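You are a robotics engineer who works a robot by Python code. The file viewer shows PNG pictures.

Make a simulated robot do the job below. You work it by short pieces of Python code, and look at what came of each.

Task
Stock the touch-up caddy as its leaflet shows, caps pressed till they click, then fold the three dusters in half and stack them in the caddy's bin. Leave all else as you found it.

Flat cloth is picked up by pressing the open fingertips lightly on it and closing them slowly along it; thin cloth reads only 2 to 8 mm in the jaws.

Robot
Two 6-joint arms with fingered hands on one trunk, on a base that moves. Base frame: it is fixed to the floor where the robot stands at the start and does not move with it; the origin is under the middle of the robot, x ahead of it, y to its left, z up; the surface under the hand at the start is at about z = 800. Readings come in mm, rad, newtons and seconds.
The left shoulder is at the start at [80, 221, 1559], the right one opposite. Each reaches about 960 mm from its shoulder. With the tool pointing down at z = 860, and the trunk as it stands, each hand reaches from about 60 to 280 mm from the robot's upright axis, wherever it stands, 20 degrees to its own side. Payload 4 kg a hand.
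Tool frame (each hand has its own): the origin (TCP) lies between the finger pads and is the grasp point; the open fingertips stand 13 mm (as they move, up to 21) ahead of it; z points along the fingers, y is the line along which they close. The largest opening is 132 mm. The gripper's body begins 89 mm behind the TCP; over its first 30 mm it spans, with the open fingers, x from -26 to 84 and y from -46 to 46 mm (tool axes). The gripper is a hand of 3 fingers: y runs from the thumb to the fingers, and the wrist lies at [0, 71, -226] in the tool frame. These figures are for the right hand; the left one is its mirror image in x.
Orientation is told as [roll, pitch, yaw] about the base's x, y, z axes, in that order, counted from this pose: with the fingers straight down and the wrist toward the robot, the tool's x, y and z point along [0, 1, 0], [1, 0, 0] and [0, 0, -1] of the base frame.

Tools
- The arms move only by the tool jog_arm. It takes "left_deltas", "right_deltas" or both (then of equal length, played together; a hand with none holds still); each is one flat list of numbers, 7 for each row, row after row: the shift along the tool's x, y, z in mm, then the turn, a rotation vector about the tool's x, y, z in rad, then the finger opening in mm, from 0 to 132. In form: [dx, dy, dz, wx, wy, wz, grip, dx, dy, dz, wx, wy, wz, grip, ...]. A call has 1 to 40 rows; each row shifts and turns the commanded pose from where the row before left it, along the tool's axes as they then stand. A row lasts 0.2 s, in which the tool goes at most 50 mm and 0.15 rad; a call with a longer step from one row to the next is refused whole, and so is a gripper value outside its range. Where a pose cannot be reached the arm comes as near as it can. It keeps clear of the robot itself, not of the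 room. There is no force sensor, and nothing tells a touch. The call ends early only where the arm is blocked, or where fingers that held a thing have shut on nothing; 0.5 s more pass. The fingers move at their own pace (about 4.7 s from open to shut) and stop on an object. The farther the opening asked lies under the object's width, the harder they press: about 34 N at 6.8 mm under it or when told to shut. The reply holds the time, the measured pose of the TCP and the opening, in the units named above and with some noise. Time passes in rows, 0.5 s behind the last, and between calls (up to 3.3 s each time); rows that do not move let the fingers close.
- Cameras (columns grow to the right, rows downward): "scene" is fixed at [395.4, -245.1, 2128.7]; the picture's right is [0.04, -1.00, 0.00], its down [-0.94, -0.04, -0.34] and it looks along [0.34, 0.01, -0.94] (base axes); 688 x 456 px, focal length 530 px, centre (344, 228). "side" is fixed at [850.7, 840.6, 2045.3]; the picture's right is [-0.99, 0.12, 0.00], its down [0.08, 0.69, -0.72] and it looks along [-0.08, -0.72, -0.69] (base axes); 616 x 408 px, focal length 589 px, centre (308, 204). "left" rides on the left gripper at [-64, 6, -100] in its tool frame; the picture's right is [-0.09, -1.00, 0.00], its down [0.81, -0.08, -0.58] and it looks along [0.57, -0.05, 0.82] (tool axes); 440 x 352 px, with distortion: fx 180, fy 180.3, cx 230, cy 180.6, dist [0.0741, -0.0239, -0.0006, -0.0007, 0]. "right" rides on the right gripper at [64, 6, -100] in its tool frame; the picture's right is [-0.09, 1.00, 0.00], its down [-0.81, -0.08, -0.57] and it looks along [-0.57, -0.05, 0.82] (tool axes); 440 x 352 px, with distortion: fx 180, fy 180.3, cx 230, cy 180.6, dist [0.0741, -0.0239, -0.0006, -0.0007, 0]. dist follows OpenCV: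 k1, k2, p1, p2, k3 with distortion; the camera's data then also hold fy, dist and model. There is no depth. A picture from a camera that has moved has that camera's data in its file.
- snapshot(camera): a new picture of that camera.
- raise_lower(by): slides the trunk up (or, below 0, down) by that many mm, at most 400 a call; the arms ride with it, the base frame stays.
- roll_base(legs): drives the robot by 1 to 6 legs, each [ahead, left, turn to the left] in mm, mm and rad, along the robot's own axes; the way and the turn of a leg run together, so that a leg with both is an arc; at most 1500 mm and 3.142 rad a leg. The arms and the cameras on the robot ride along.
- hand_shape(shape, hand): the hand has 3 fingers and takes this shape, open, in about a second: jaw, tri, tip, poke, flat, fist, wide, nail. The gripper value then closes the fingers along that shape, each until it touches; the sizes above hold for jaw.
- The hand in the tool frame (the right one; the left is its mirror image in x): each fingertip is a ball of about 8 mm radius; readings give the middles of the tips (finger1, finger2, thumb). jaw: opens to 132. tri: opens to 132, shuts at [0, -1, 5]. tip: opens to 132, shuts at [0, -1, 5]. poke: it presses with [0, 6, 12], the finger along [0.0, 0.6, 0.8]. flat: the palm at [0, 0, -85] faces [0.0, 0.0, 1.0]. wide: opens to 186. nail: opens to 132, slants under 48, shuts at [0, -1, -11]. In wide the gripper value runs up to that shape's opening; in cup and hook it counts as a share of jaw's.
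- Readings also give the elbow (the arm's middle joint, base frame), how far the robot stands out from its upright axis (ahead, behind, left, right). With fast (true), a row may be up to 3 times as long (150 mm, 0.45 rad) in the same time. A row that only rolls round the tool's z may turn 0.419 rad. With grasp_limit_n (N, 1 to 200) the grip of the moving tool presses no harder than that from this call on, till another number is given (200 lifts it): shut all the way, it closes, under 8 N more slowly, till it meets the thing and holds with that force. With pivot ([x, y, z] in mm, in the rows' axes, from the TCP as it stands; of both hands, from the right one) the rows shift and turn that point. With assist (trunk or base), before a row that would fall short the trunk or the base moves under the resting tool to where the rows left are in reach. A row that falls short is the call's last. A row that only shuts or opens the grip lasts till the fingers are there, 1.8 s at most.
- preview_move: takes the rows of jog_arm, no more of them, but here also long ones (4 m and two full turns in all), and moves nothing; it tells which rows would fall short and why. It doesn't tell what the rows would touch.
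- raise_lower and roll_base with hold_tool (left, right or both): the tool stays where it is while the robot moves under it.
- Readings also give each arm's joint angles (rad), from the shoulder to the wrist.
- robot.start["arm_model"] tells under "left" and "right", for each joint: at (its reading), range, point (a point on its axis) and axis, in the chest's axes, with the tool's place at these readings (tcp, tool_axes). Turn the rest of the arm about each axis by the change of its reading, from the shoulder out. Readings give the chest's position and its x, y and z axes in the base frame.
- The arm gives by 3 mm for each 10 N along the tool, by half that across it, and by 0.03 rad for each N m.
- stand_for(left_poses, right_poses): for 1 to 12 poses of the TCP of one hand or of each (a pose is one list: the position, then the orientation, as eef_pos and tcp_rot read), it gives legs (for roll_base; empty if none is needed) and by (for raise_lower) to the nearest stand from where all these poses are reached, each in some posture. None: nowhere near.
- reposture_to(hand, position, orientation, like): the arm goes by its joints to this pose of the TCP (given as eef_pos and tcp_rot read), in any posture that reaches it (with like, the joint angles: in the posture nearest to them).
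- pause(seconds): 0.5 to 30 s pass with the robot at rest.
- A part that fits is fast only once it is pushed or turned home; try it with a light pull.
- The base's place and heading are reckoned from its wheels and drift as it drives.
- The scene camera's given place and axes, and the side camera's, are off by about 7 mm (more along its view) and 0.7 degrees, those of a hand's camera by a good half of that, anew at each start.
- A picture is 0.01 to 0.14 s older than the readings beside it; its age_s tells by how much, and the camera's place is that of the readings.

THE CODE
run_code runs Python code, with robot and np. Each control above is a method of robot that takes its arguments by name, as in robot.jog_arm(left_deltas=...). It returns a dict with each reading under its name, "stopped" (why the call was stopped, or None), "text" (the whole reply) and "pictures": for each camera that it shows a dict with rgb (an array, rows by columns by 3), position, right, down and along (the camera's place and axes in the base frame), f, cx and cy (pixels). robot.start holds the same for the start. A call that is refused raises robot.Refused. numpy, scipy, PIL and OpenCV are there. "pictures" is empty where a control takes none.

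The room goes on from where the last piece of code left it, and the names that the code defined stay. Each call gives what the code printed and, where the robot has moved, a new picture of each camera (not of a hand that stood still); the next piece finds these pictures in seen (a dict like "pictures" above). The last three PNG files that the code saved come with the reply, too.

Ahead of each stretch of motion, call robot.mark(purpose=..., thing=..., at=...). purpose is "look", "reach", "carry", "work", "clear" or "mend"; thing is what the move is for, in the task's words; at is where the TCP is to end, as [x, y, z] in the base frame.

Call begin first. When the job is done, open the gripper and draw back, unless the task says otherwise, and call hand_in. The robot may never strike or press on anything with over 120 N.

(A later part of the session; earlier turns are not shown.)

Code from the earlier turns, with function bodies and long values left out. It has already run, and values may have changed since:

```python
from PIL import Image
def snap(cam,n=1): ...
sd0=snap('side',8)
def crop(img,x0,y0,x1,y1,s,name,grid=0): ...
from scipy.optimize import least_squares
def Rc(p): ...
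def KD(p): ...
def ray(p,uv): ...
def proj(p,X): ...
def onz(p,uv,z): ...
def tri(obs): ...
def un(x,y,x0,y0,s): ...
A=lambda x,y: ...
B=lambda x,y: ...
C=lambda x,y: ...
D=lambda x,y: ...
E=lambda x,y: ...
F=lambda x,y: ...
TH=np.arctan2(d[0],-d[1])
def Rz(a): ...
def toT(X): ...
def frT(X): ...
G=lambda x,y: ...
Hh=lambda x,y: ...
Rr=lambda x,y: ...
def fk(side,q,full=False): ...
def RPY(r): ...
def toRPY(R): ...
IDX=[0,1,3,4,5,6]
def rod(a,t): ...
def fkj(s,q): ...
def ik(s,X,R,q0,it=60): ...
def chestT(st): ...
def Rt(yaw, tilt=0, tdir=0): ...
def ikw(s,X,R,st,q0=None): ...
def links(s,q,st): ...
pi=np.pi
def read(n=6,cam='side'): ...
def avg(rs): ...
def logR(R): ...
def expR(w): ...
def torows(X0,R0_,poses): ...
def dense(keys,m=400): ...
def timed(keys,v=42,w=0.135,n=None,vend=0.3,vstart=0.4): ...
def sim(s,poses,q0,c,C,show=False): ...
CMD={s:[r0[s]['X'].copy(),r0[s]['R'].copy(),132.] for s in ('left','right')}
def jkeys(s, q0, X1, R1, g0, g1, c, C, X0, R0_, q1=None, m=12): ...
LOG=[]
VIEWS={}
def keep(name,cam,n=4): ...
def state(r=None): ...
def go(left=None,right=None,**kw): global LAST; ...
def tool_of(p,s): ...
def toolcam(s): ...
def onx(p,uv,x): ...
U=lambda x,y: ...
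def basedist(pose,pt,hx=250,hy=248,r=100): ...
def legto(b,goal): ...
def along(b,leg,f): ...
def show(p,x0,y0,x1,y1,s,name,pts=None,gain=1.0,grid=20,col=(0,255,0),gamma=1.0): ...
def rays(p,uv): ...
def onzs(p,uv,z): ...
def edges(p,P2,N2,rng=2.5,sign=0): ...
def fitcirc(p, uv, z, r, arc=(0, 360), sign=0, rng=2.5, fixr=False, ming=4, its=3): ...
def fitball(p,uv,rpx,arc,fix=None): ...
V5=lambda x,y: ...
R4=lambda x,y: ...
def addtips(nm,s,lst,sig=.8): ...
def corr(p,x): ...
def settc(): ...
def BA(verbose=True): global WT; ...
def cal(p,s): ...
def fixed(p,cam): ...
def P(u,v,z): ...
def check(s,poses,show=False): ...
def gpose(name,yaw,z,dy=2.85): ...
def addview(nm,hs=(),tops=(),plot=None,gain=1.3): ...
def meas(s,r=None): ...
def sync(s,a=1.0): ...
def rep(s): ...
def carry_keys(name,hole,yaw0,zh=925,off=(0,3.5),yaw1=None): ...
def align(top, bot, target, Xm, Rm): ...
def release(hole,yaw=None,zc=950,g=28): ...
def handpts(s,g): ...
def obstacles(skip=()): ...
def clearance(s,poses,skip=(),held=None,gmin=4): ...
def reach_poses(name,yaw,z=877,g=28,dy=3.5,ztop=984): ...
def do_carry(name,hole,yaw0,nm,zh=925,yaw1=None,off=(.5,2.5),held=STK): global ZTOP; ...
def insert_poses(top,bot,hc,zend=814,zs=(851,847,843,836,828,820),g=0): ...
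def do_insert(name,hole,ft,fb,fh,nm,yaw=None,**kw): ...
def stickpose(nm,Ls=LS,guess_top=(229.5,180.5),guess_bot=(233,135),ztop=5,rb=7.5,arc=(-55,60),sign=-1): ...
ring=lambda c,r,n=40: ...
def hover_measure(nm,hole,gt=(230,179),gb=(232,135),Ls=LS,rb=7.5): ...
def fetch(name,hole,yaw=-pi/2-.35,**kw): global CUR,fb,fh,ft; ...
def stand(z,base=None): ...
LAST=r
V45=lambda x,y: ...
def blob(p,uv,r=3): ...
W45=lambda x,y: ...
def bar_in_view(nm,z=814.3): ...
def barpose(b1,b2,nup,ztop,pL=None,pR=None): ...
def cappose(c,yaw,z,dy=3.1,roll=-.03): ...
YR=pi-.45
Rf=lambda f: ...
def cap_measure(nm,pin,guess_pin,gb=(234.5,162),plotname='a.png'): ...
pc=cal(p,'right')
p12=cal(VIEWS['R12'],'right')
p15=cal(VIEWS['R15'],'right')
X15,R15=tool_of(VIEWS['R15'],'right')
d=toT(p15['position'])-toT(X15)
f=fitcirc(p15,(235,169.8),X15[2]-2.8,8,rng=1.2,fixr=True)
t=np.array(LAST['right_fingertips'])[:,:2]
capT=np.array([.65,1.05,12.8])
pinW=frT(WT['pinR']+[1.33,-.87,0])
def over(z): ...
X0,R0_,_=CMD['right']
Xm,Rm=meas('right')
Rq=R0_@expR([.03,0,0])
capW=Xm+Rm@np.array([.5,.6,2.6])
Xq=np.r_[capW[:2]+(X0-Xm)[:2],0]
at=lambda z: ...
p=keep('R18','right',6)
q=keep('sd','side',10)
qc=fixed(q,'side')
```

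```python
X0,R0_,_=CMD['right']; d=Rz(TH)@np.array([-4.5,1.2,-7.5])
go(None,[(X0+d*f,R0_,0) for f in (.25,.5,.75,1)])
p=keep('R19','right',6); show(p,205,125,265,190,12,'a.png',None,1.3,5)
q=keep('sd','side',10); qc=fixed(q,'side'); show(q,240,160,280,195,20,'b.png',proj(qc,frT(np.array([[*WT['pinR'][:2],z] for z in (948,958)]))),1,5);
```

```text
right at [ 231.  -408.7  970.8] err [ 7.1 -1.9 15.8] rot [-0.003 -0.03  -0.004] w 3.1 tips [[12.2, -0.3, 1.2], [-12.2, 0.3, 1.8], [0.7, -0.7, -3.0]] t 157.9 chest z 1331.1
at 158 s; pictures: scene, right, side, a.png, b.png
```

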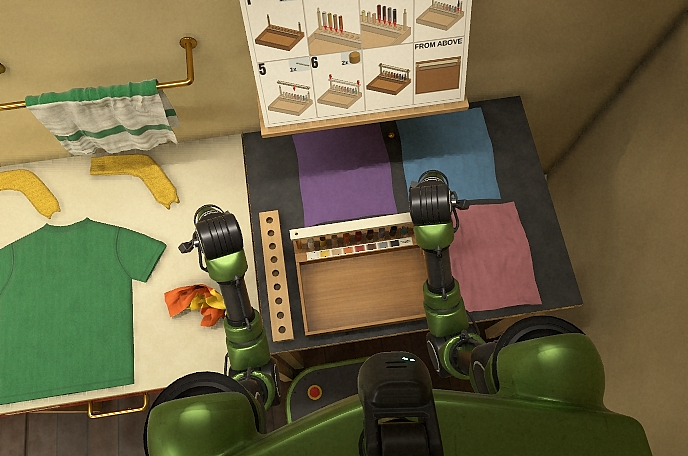

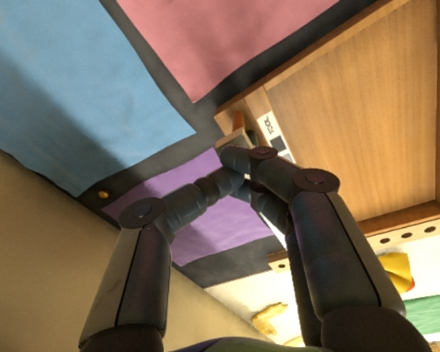

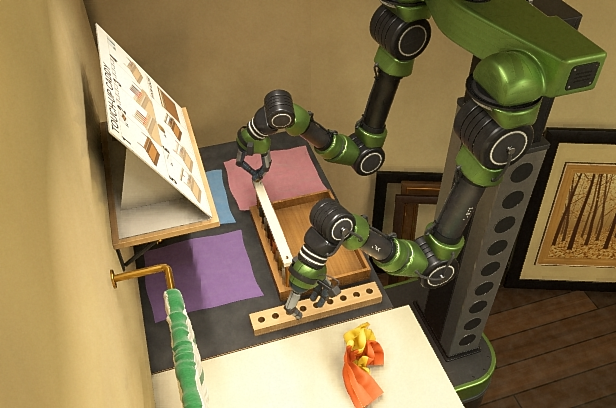

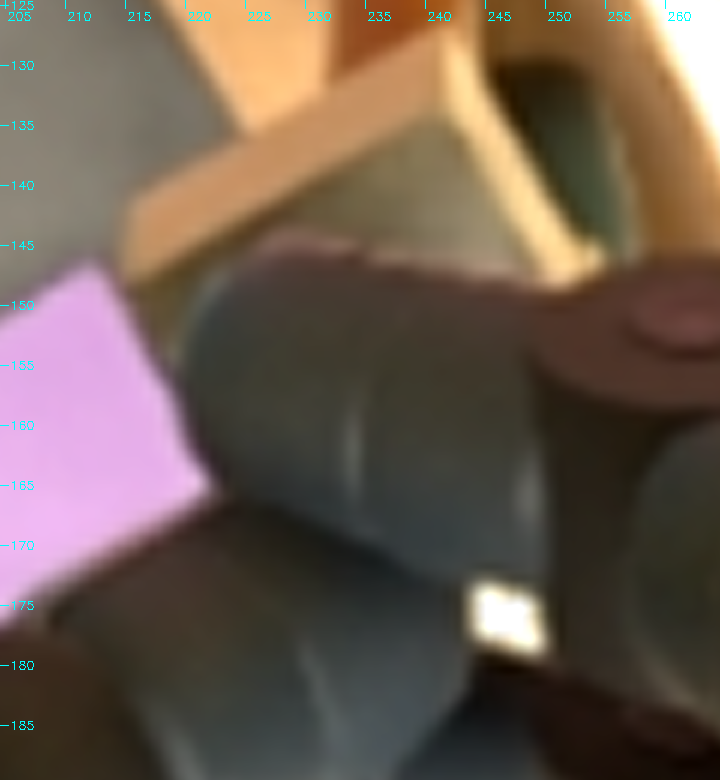

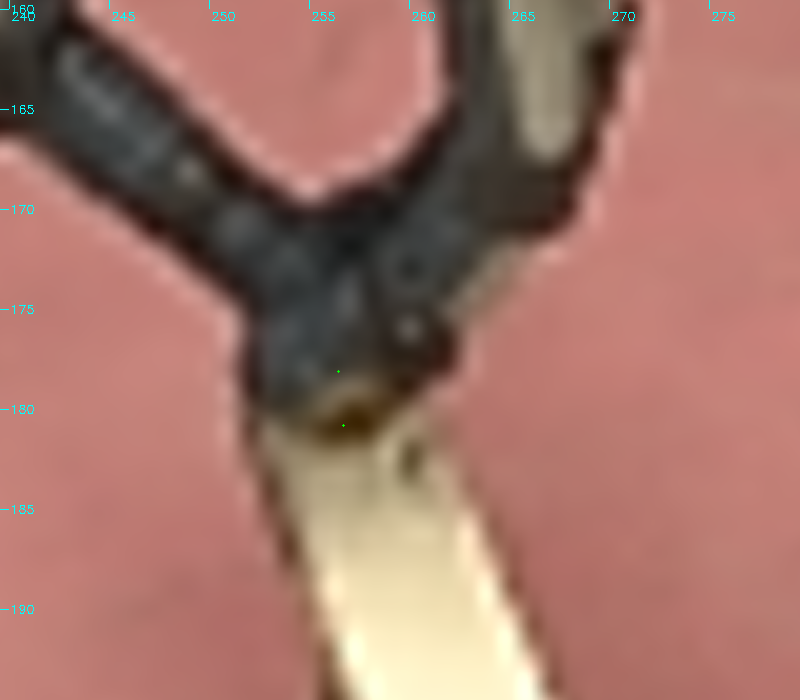

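```python
for r in LOG[-5:]:
    print(r['time'],r['chest position'],r['chest axes'][2],r['right_joint angles'],toT(r['right_eef_pos']).round(1),r['right_tcp_rot'],r['stopped'])
st_=state(); c,Cc=st_['chest'],st_['C']
qm=st_['right']['q']; x,R_,ps,ax=fkj('right',qm); print('fk-meas',(Cc@x+c-st_['right']['X'])@Rz(TH),logR(Cc@R_@st_['right']['R'].T)@Rz(TH))
r=LOG[-3]; s2=avg([r]); x2,R2,_,_=fkj('right',s2['right']['q']); off=s2['C']@x2+s2['chest']-s2['right']['X']; print('unloaded fk-meas',off@Rz(TH),logR(s2['C']@R2@s2['right']['R'].T)@Rz(TH))
qc_,e,er=ik('right',Cc.T@(CMD['right'][0]+off-c),Cc.T@CMD['right'][1],qm); print('dq',(qm-qc_)[IDX].round(4))
J=np.array([Rz(TH).T@Cc@np.cross(ax[i],x-ps[i])/1000 for i in IDX]); print('torque per N (u,v,z)\n',J.round(3))
print(LAST['text'])
```

```text
147.2 [328.1, -293.8, 1330.9] [0.0025, -0.0001, 1.0] [0.431, 0.426, 0.0, 1.447, -0.267, -1.258, -2.728] [ 350.7 -689.   841.8] [0.004, -0.031, 2.492] None
150.6 [327.4, -293.0, 1330.9] [0.002, 0.0005, 1.0] [-0.126, 0.183, 0.0, 2.309, -0.363, -1.89, -2.782] [ 225.4 -404.6  989.9] [0.0, -0.035, 2.882] None
152.3 [327.3, -293.0, 1331.0] [0.0019, 0.0005, 1.0] [-0.113, 0.14, 0.0, 2.269, -0.349, -1.81, -2.759] [ 229.7 -408.   965.1] [-0.002, -0.033, 2.882] None
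156.5 [326.4, -293.0, 1331.2] [0.001, 0.0006, 1.0] [-0.124, 0.133, 0.0, 2.295, -0.374, -1.782, -2.759] [ 232.5 -409.1  973.8] [-0.007, 0.017, 2.88] None
157.9 [326.6, -293.0, 1331.1] [0.0011, 0.0005, 1.0] [-0.129, 0.117, 0.0, 2.302, -0.377, -1.765, -2.751] [ 231.  -408.7  970.8] [-0.01, 0.028, 2.88] None
fk-meas [-4.211  0.758  1.431] [-0.    -0.002 -0.001]
unloaded fk-meas [-4.181  0.208  1.818] [-0.001 -0.002 -0.002]
dq [ 0.001  0.027  0.016 -0.01  -0.011 -0.007]
torque per N (u,v,z)
 [[ 0.013 -0.403  0.   ]
 [ 0.356  0.048  0.402]
 [-0.008 -0.001  0.32 ]
 [ 0.004  0.199 -0.027]
 [ 0.222 -0.017  0.072]
 [ 0.04   0.082  0.001]]
time: 157.9
left_eef_pos: [749.5, 50.6, 961.4]
left_tcp_rot: [0.0, -0.002, -2.503]
left_gripper_width: 38.5
left_shape: jaw
left_fingertips: [[-12.3, 28.6, 5.9], [12.0, 28.3, 6.5], [-0.5, -28.5, 4.2]]
left_joint angles: [0.01, 0.108, 0.0, 2.286, -0.278, -1.738, -2.848]
left_elbow: [437.0, -45.0, 962.0]
right_eef_pos: [841.0, -404.9, 970.8]
right_tcp_rot: [-0.01, 0.028, 2.88]
right_gripper_width: 3.1
right_shape: jaw
right_fingertips: [[12.2, -0.3, 1.2], [-12.2, 0.3, 1.8], [0.7, -0.7, -3.0]]
right_joint angles: [-0.129, 0.117, 0.0, 2.302, -0.377, -1.765, -2.751]
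right_elbow: [524.0, -469.0, 963.0]
right joints allow a turn about the tool's z of: [0.524, -0.175]
trunk travel left (down, up): [-583.0, 257.0]
robot x, y, heading: [323.7, -290.5, 0.196]
stands out: [550.0, 290.0, 340.0, 300.0]
chest position: [326.6, -293.0, 1331.1]
chest axes: [[0.9809, 0.1946, -0.0012], [-0.1946, 0.9809, -0.0003], [0.0011, 0.0005, 1.0]]
at 158 s; pictures: none, as the robot has not moved
```

```python
X0,R0_,_=CMD['right']
pr_=[(at(964)+Rz(TH)@[-1.5,.4,0],Rq,0),(at(974),Rq,0),(at(982),Rq,0),(at(986),Rq,50),(at(987),Rq,50)]
go(None,pr_)
p=keep('R20','right',12); pc=cal(p,'right')
pin=WT['pinR']+[1.3,-.9,0]
show(p,210,125,270,185,15,'a.png',np.vstack([proj(pc,ring(frT((*pin[:2],z)),8,24)) for z in (948.3,958.3)]),1.2,5)
q=keep('sd','side',10); qc=fixed(q,'side'); show(q,240,160,280,195,20,'b.png',proj(qc,frT(np.array([[*WT['pinR'][:2],z] for z in (948,958)]))),1,5);
```

```text
right at [ 228.6 -407.8  987.1] err [0.2 0.3 0.1] rot [ 0.    -0.004 -0.003] w 48.9 tips [[11.7, 33.1, 4.6], [-11.3, 33.2, 5.2], [-0.1, -33.4, 5.1]] t 159.6 chest z 1330.9
at 160 s; pictures: scene, right, side, a.png, b.png
```

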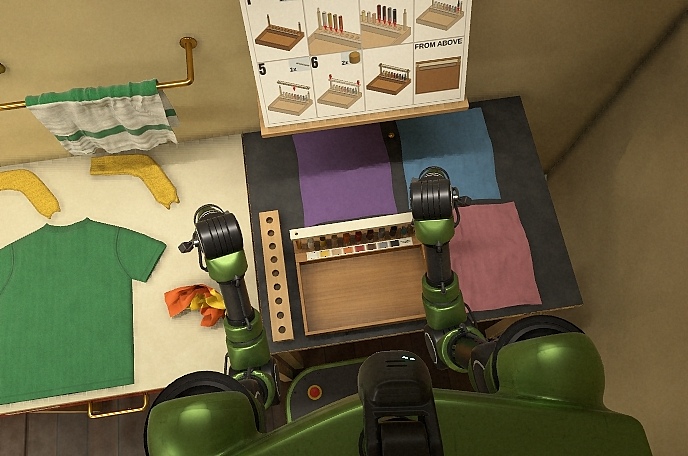

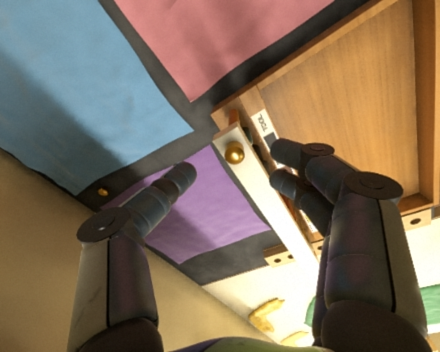

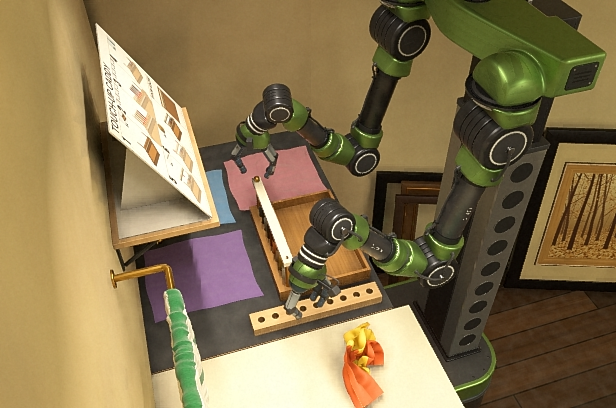

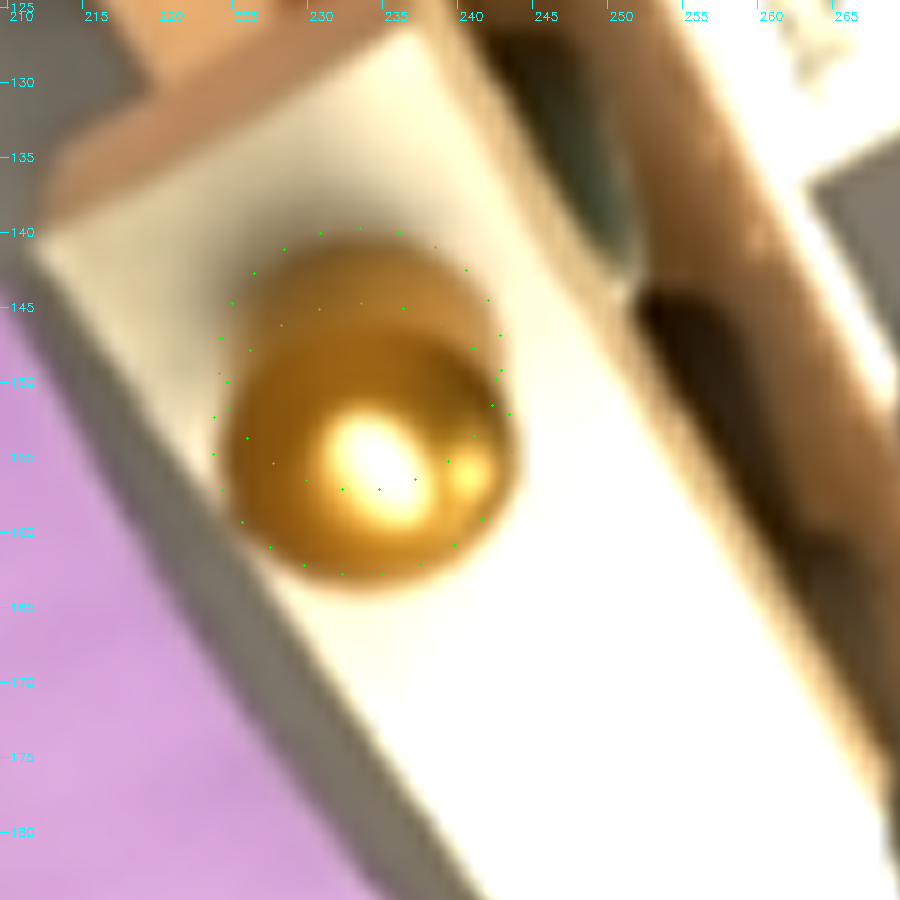

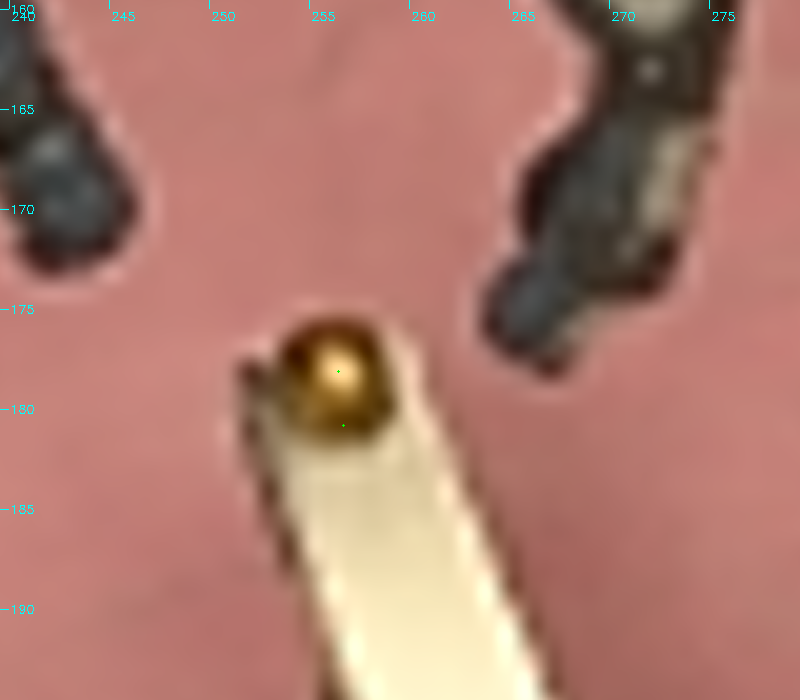

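```python
def line_fit(pc,z,A_,B_,sign=0,rng=2.5,n=14):
    # A_,B_: table points of a level edge; returns fitted edge points in table coords
    Pw=frT(np.linspace(A_,B_,n)); Pw[:,2]=z; P2=proj(pc,Pw); t=P2[-1]-P2[0]; t/=np.linalg.norm(t); N=np.tile([t[1],-t[0]],(n,1))
    Eo,g=edges(pc,P2,N,rng,sign); ok=g>3
    return toT(onzs(pc,Eo[ok],z)),Eo[ok]
for zb in (948.3,949.3):
  for nm in ('R12','R16','R20'):
    pc=cal(VIEWS[nm],'right'); pu,pv=pin[:2]
    Q1,E1=line_fit(pc,zb,(pu-9,pv-15,0),(pu+9,pv-15,0),rng=1.8); Q2,E2=line_fit(pc,zb,(pu+12,pv-12,0),(pu+12,pv+1,0),rng=1.8)
    ve=np.median(Q1[:,1]); ue=np.median(Q2[:,0]); Xm,Rm=tool_of(pc,'right'); d=toT(pc['position'])-toT(Xm); a=np.degrees(np.arctan2(d[1],d[0]))
    s='%s z %.1f end v %.2f back u %.2f'%(nm,zb,ve,ue)
    if nm!='R20':
        f=fitcirc(pc,proj(pc,frT((pu,pv,zb))),zb,3.8,arc=(a-100,a+100),sign=1,rng=1.5); c=toT(f['c']); print(s,'hole rel',(c[:2]-[ue,ve]).round(2),round(f['r'],2),c[:2].round(2))
    else:
        f=fitcirc(pc,(234,149.6),zb,8,arc=(a-85,a+85),sign=1,rng=1.5,fixr=True); c=toT(f['c']); print(s,'cap foot rel',(c[:2]-[ue,ve]).round(2),f['res'],c[:2].round(2),'cam dir',round(a))
        f2=fitcirc(pc,(234.3,154.9),zb+10,8,rng=1.5); c=toT(f2['c']); print('   cap top rel',(c[:2]-[ue,ve]).round(2),f2['r'],f2['res'])
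show(pc,205,120,265,180,15,'a.png',np.vstack([E1,E2,f['E'],f2['E']]),1,5)
pl_=cal(VIEWS['L10'],'left'); 
for z in (948,949,950): print(z,toT(onz(pl_,un(378,306,135,225,9),z-0)),toT(onz(pl_,un(350,406,135,225,9),z)),toT(onz(pl_,un(213,437,135,225,9),z)))
print(toT(onz(pl_,un(378,306,135,225,9),935.5)))
```

```text
R12 z 948.3 end v -422.53 back u 240.23 hole rel [-11.99  14.97] 3.9 [ 228.24 -407.56]
R16 z 948.3 end v -422.05 back u 240.35 hole rel [-12.03  14.75] 4.08 [ 228.32 -407.3 ]
R20 z 948.3 end v -422.35 back u 240.10 cap foot rel [-11.92  15.26] 0.08739845264730502 [ 228.18 -407.09] cam dir -120
   cap top rel [-11.76  15.99] 8.01328756500639 0.12140981068821075
R12 z 949.3 end v -422.88 back u 239.93 hole rel [-11.9   14.87] 3.87 [ 228.03 -408.  ]
R16 z 949.3 end v -422.33 back u 240.05 hole rel [-11.95  14.65] 4.05 [ 228.09 -407.69]
R20 z 949.3 end v -422.65 back u 239.77 cap foot rel [-11.77  15.19] 0.08061401341999237 [ 228.   -407.46] cam dir -120
   cap top rel [-11.69  15.85] 7.952009229282181 0.12140907371660829
948 [235.38 -72.71 948.  ] [240.348 -94.34  948.   ] [ 228.076 -109.219  948.   ]
949 [234.994 -71.065 949.   ] [239.916 -92.501 949.   ] [ 227.755 -107.245  949.   ]
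950 [234.607 -69.421 950.   ] [239.485 -90.661 950.   ] [ 227.435 -105.272  950.   ]
[240.211 -93.267 935.5  ]
at 160 s; pictures: a.png
```

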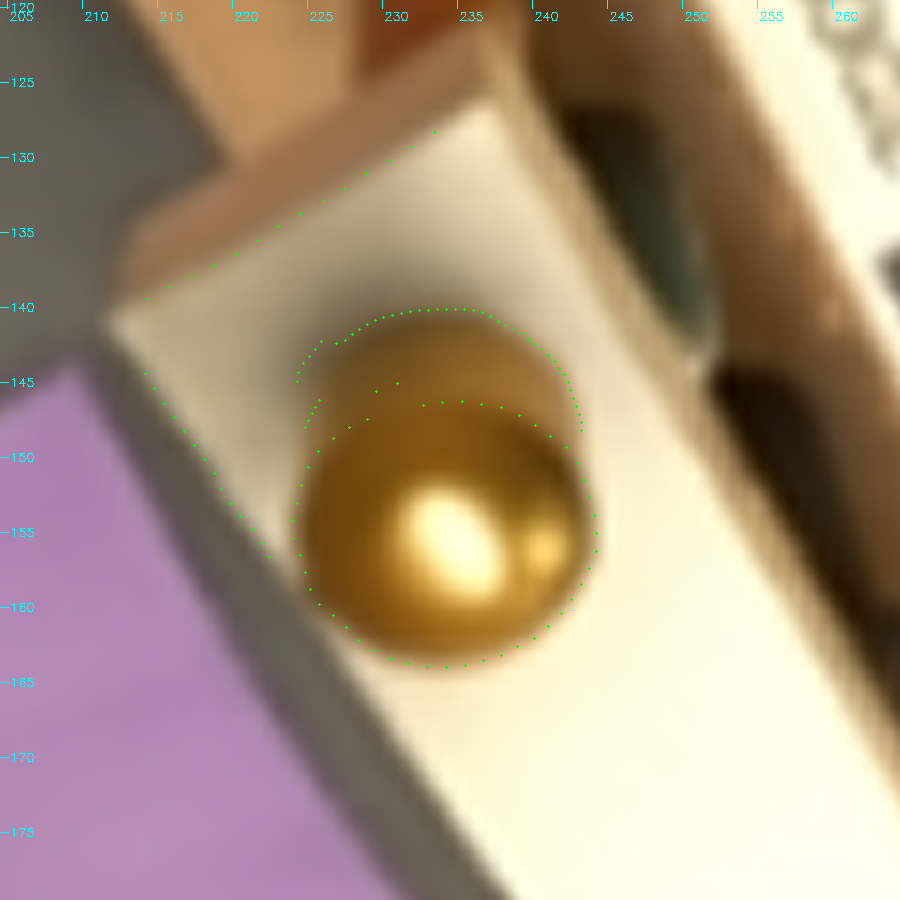

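```python
pinRW=frT((228.1,-407.6,0))
def light_pull(pinW,yaw,nm):
    R=Rt(yaw)@expR([-.03,0,0]); Xg=pinW-Rt(yaw)[:,1]*2.2; a=lambda z:np.r_[Xg[:2],z]
    go(None,[(a(978),R,26),(a(970),R,24),(a(965.5),R,24),(a(964.3),R,24),(a(964.3),R,0)],grasp_limit_n=3)
    z0=meas('right')[0][2]; keep(nm+'a','right',8)
    go(None,[(a(965.8),R,0),(a(967.3),R,0)]); keep(nm+'b','right',8); print('TCP rose',meas('right')[0][2]-z0)
    ims=[show(VIEWS[nm+k],205,130,265,190,11,'a.png',None,1.1,5) for k in 'ab']; Image.fromarray(np.hstack(ims)).save('a.png')
robot.mark(purpose='work',thing='cap',at=list(map(float,pinRW+[0,0,967])))
light_pull(pinRW,YR,'Rp1')
q=keep('sd','side',10); qc=fixed(q,'side'); show(q,240,160,280,195,20,'b.png',proj(qc,frT(np.array([[*WT['pinR'][:2],z] for z in (948,958)]))),1,5);
```

```text
right at [ 230.4 -408.1  964.5] err [0.3 0.5 0.2] rot [ 0.    -0.004 -0.002] w 8.5 tips [[12.5, 12.4, 6.1], [-12.0, 11.9, 4.2], [-0.5, -12.9, 4.5]] t 162.2 chest z 1330.9
right at [ 230.8 -408.7  966.7] err [ 0.7 -0.1 -0.6] rot [ 0.    -0.004 -0.002] w 8.3 tips [[12.5, 12.4, 6.1], [-11.5, 13.3, 4.5], [0.1, -12.3, 4.4]] t 163.2 chest z 1330.9
TCP rose 2.2000000000000455
at 163 s; pictures: scene, right, side, a.png, b.png
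```

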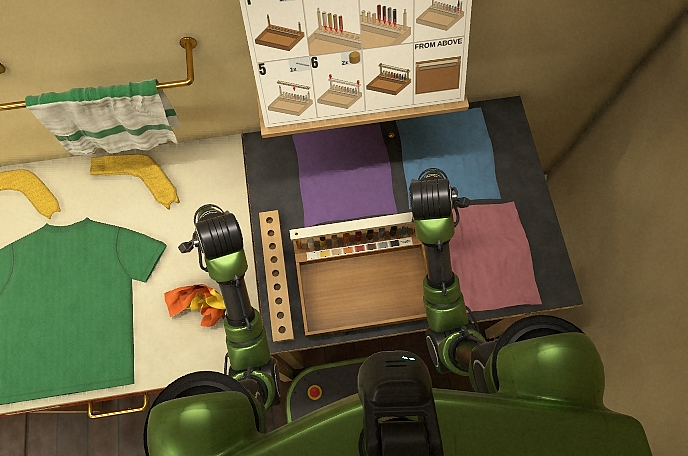

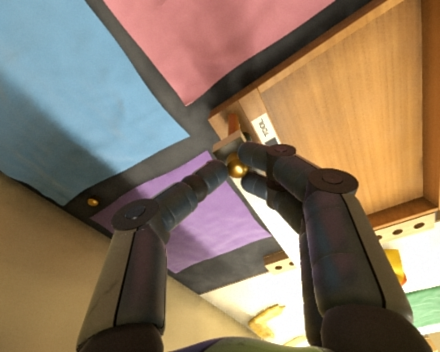

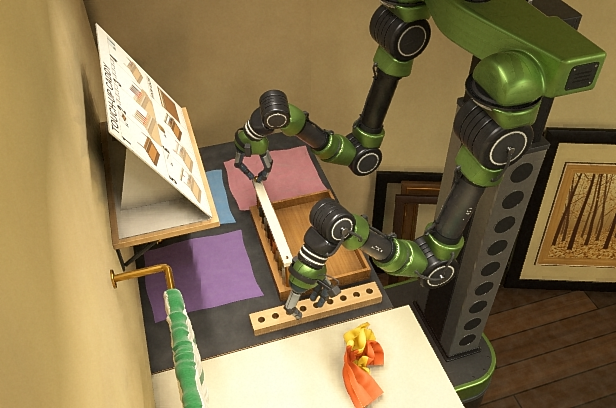

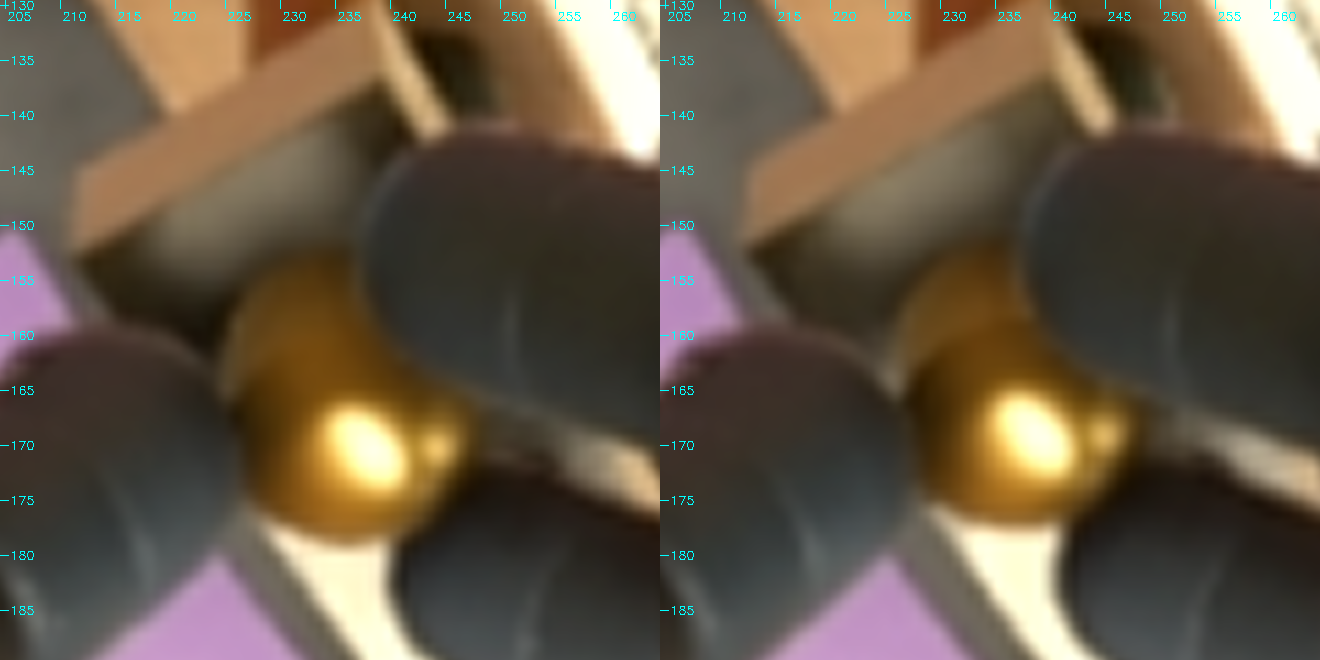

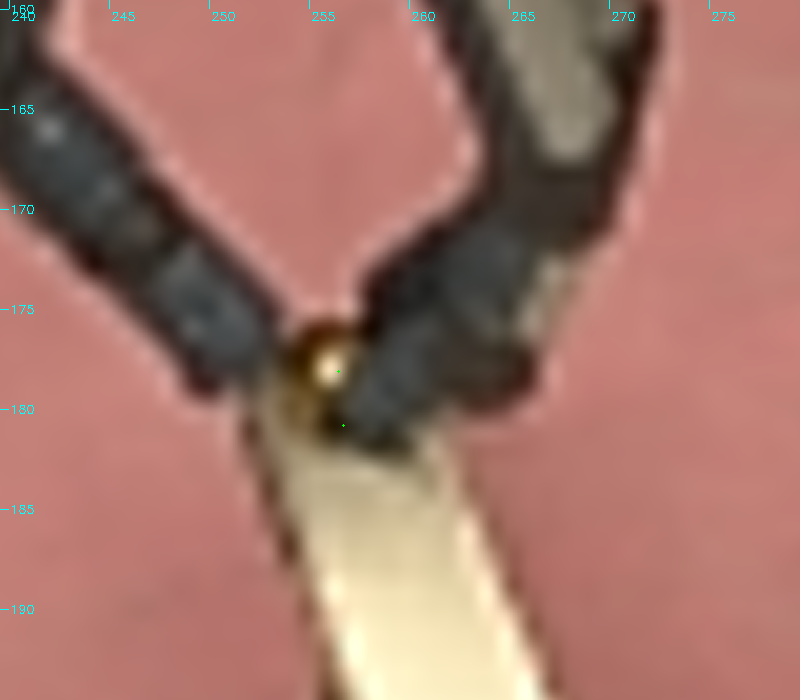

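```python
for nm in ('R20','Rp1a','R16'):
    pc=cal(VIEWS[nm],'right'); uv=proj(pc,P(524.6,-402.2,812)); f=fitcirc(pc,uv,812,8,rng=1.5,ming=2); print(nm,toT(f['c']),f['r'],f['res'])
pc=cal(VIEWS['R20'],'right'); uv=proj(pc,P(524.6,-402.2,812))
show(pc,int(uv[0])-30,int(uv[1])-25,int(uv[0])+30,int(uv[1])+25,14,'a.png',np.vstack([proj(pc,ring(P(524.6,-402.2,z),8,16)) for z in (812,801)]),1.8,5,gamma=.8)
show(VIEWS['R20'],0,100,260,330,5,'b.png',None,1.5,20,gamma=.8)
print('bracket',[toT(onz(fixed(sd0,'side'),E(*xy),1141)).round(0) for xy in [(100,672),(280,640)]])
```

```text
R20 [ 522.343 -403.822  812.   ] 8.03102074235965 0.09261433337723332
Rp1a [ 522.893 -403.32   812.   ] 8.330361380839316 0.08042167295763063
R16 [ 522.615 -403.633  812.   ] 8.104781024579603 0.08812352254105651
bracket [array([ 595.,  -78., 1141.]), array([ 515.,  -72., 1141.])]
at 163 s; pictures: a.png, b.png
```

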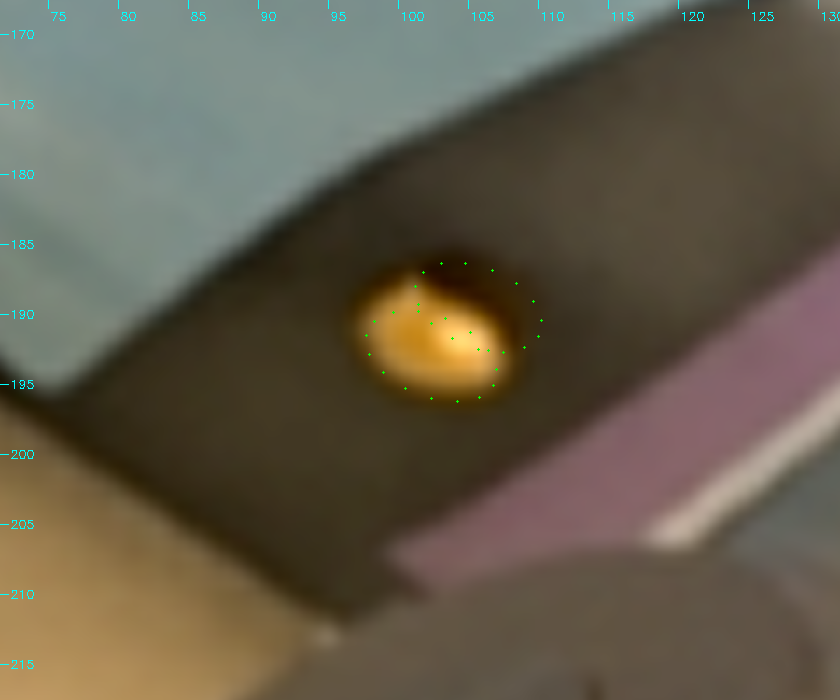

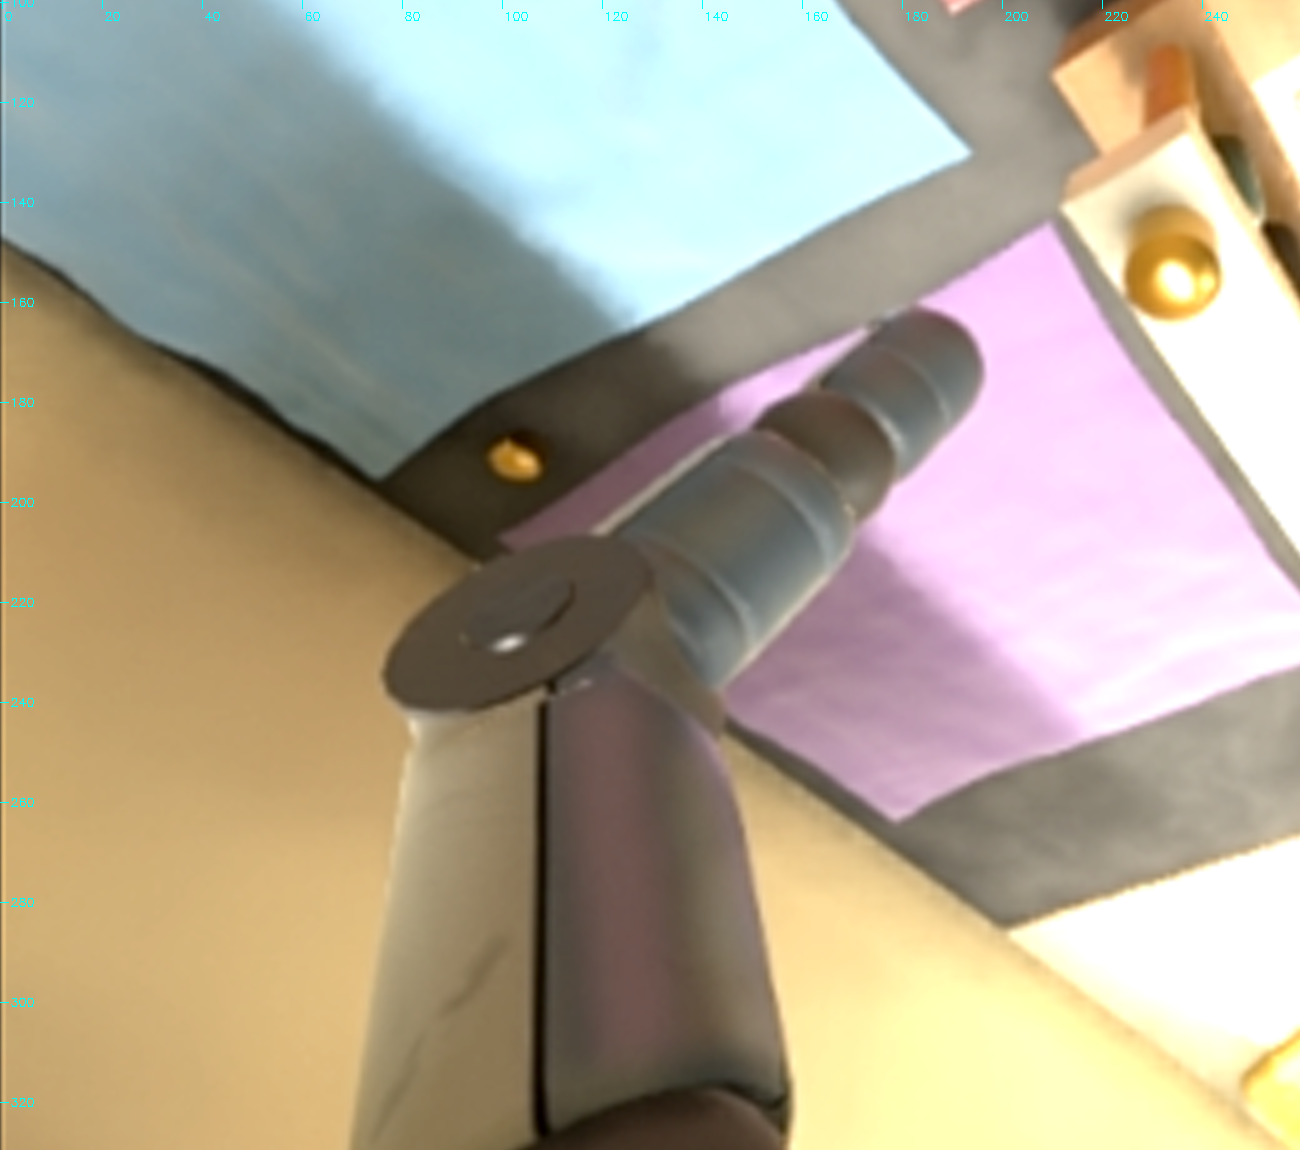

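```python
def envclear(s,poses,Q=None,L=None,gmin=0):
    # clearance of hand, wrist and forearm to the shelf, back wall and the caddy's bar
    if L is None: Q,L=check(s,poses)
    def box(Pw,lo,hi):
        q=np.maximum(np.array(lo)-Pw,Pw-np.array(hi)); return np.linalg.norm(np.maximum(q,0),axis=1)+np.minimum(q.max(1),0)
    B={'shelf':((380,-512,1140),(600,-70,1162)),'leaflet':((393,-505,1160),(600,-80,1200)),'wall':((597,-2000,0),(900,2000,3000)),'bar':((215,-423,935),(241,-91,962)),'block':((192,-423,800),(256,-91,843)),'sticks':((220,-415,800),(236,-98,936))}
    best={}
    for (X,R,g),l in zip(poses,L):
        H=np.vstack([handpts(s,max(g,gmin)),[[0,6,-138,50],[0,32,-180,45]]]); Pw=np.vstack([toT(H[:,:3]@R.T+X),l[5],np.linspace(l[5],l[3],8)[1:]]); rad=np.r_[H[:,3],58,np.linspace(38,45,6),66]
        for k,(lo,hi) in B.items(): best[k]=min(best.get(k,1e9),(box(Pw,lo,hi)-rad).min())
    print('env',{k:round(float(v)) for k,v in best.items() if v<60}); return min(best.values())
X0,R0_,_=CMD['right']
robot.mark(purpose='clear',thing='cap',at=list(map(float,X0+[0,0,18])))
go(None,[(X0-[0,0,1.5],R0_,26),(X0+[0,0,8],R0_,27),(X0+[0,0,18],R0_,27)])
Y1=pi-.55; Xc,Rc2=cappose((523.2,-403.2),Y1,814.4,dy=2.5)
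X0,R0_,_=CMD['right']
ks=[(X0,R0_,27),(P(295,-407,982),R0_,27),(P(332,-406,930),Rc2,27),(P(352,-405,862),Rc2,27),(P(410,-405,838),Rc2,27),(Xc+Rz(TH)@[-25,0,22],Rc2,27),(Xc+[0,0,12],Rc2,27),(Xc,Rc2,27)]
pr_=timed(ks,vend=.1)+[(Xc,Rc2,27)]; cl=envclear('right',pr_)
if cl>8:
    robot.mark(purpose='reach',thing='cap',at=list(map(float,Xc))); go(None,pr_)
    p=keep('R21','right',8); pc=cal(p,'right'); Xm,Rm=meas('right')
    f=fitcirc(pc,proj(pc,P(523.2,-403.2,812)),812,8,rng=3,ming=2); print(toT(f['c']),f['r'],f['res'],Rm.T@(f['c']-Xm))
    show(p,170,110,300,220,8,'a.png',f['E'],1.6,10,gamma=.8)
```

```text
right at [ 230.8 -408.1  985. ] err [ 0.7  0.5 -0.3] rot [ 0.    -0.004 -0.002] w 26.4 tips [[11.9, 21.2, 5.2], [-12.1, 20.2, 5.1], [0.2, -21.7, 3.8]] t 164.3 chest z 1330.9
right n 13 err 0.0 maxdq 0.22 qmin [-0.1   0.24  0.55 -0.47 -1.84 -2.78] qmax [-0.07  0.89  2.2  -0.34 -0.93 -2.33] elbow zmin 976 wrist umax 471
env {'shelf': 17, 'leaflet': 37, 'wall': 17, 'bar': 11, 'sticks': 37}
right at [ 526.9 -404.4  815. ] err [1.6 0.2 0.6] rot [-0.002  0.001  0.002] w 26.8 tips [[11.3, 21.0, 5.4], [-12.1, 20.2, 5.1], [0.2, -21.7, 3.8]] t 167.3 chest z 1331.0
[ 524.578 -403.286  812.   ] 8.130845940010554 0.08321448803209831 [0.287 2.432 3.075]
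at 167 s; pictures: scene, right, side, a.png
```

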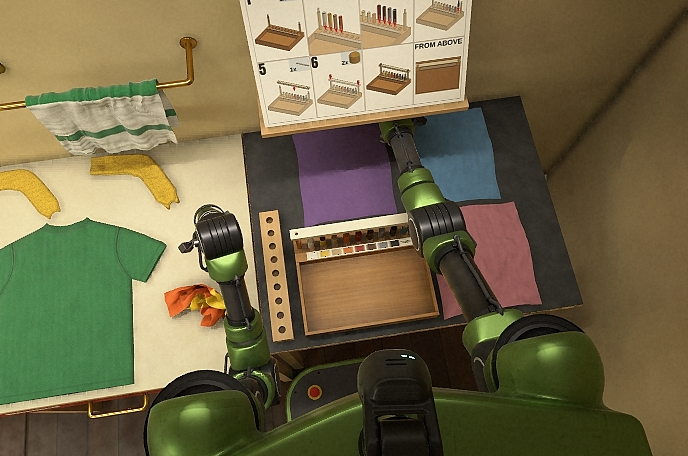

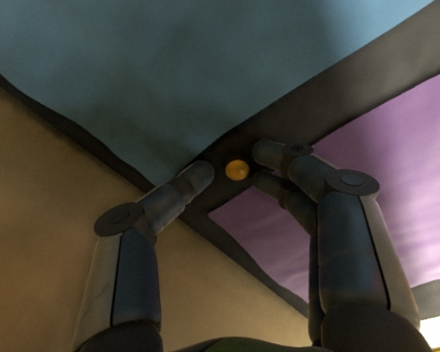

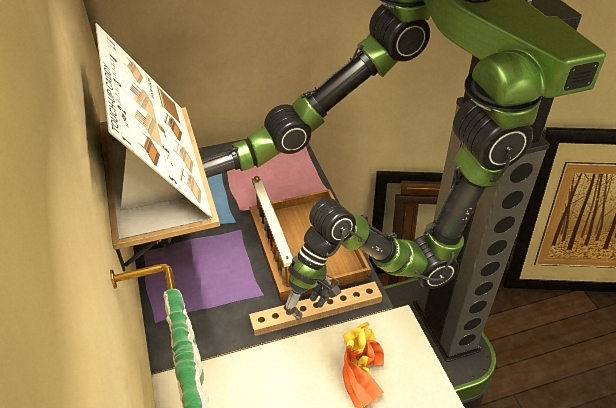

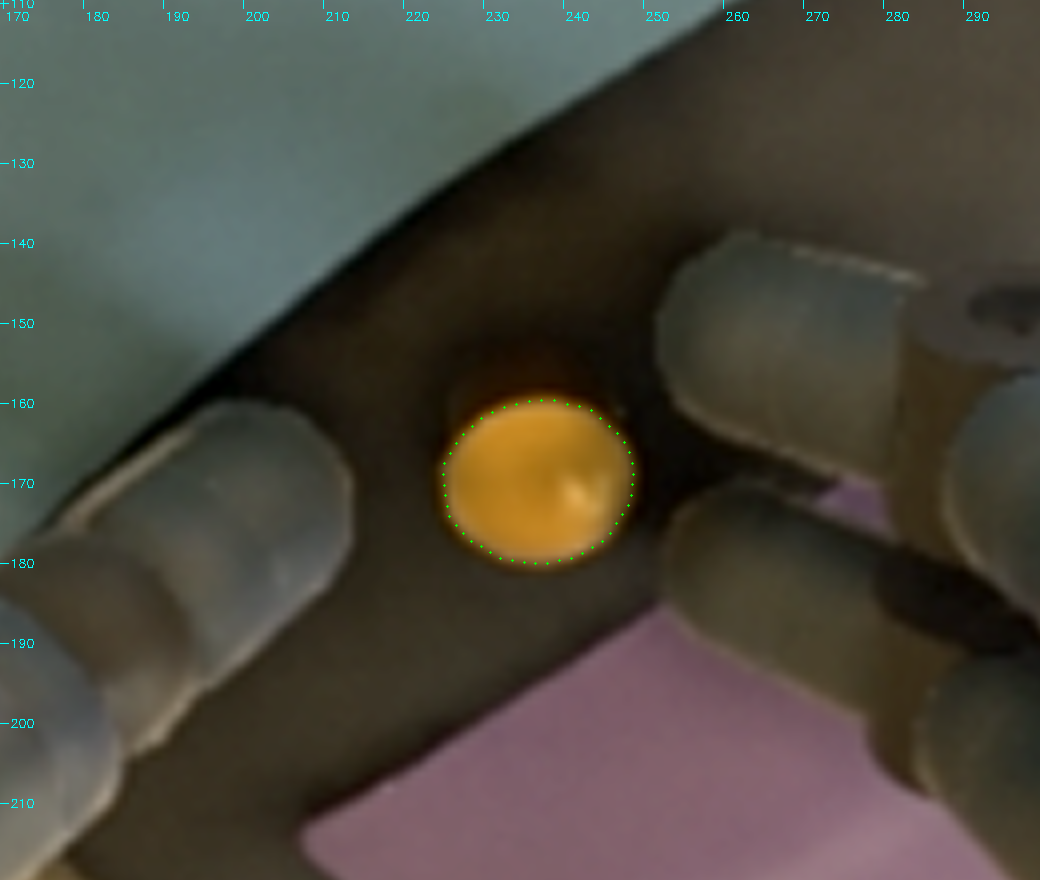

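```python
X0,R0_,_=CMD['right']
go(None,[(X0,R0_,0)],grasp_limit_n=5)
p=keep('R22','right',6); show(p,210,140,270,200,12,'b.png',None,1.6,5,gamma=.8)
YL=pi; Rp=Rt(YL)@expR([-.03,0,0]); Xp=frT((*WT['pinL'][:2],990))+Rt(YL)[:,1]*3.5+Rz(TH)@[.5,-1,0]
Rf=lambda f:R0_@expR(logR(R0_.T@Rp)*f)
ks=[(X0,R0_,0),(X0+[0,0,16],R0_,0),(P(470,-400,837),R0_,0),(P(385,-375,842),Rf(.1),0),(P(342,-325,900),Rf(.3),0),(P(318,-255,978),Rf(.55),0),(P(265,-160,996),Rf(.85),0),(Xp,Rp,0)]
pr_=timed(ks,v=40,vstart=.12,vend=.15); cl=envclear('right',pr_,gmin=6)
if cl>8 and 4<LAST['right_gripper_width']<10:
    robot.mark(purpose='carry',thing='cap',at=list(map(float,Xp-[0,0,25]))); go(None,pr_)
    p=keep('R23','right',12); pc=cal(p,'right')
    show(p,205,125,265,190,15,'a.png',proj(pc,frT(np.array([WT['pinL'],[*WT['pinL'][:2],949.3]]))),1,5)
    p=keep('L11','left',10); show(p,135,235,200,345,9,'c.png',None,1.5,5)
```

```text
right at [ 527.6 -404.4  815.1] err [2.3 0.1 0.7] rot [-0.004 -0.002  0.002] w 5.9 tips [[11.8, 10.5, 5.3], [-11.1, 10.0, 5.2], [0.0, -13.1, 3.3]] t 168.7 chest z 1330.9
right n 16 err 0.0 maxdq 0.26 qmin [-0.75  0.33  0.64 -0.45 -1.8  -2.68] qmax [-0.07  0.86  1.92 -0.38 -0.98 -2.36] elbow zmin 989 wrist umax 471
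env {'shelf': 16, 'leaflet': 37, 'wall': 17, 'bar': 15, 'sticks': 41}
right at [ 226.2 -106.9  989.2] err [ 0.6  0.8 -0.8] rot [ 0.002 -0.004 -0.001] w 4.2 tips [[12.5, 11.1, 5.8], [-12.5, 9.8, 6.0], [0.0, -13.1, 3.3]] t 172.7 chest z 1330.9
at 173 s; pictures: scene, right, side, b.png, a.png, c.png
```

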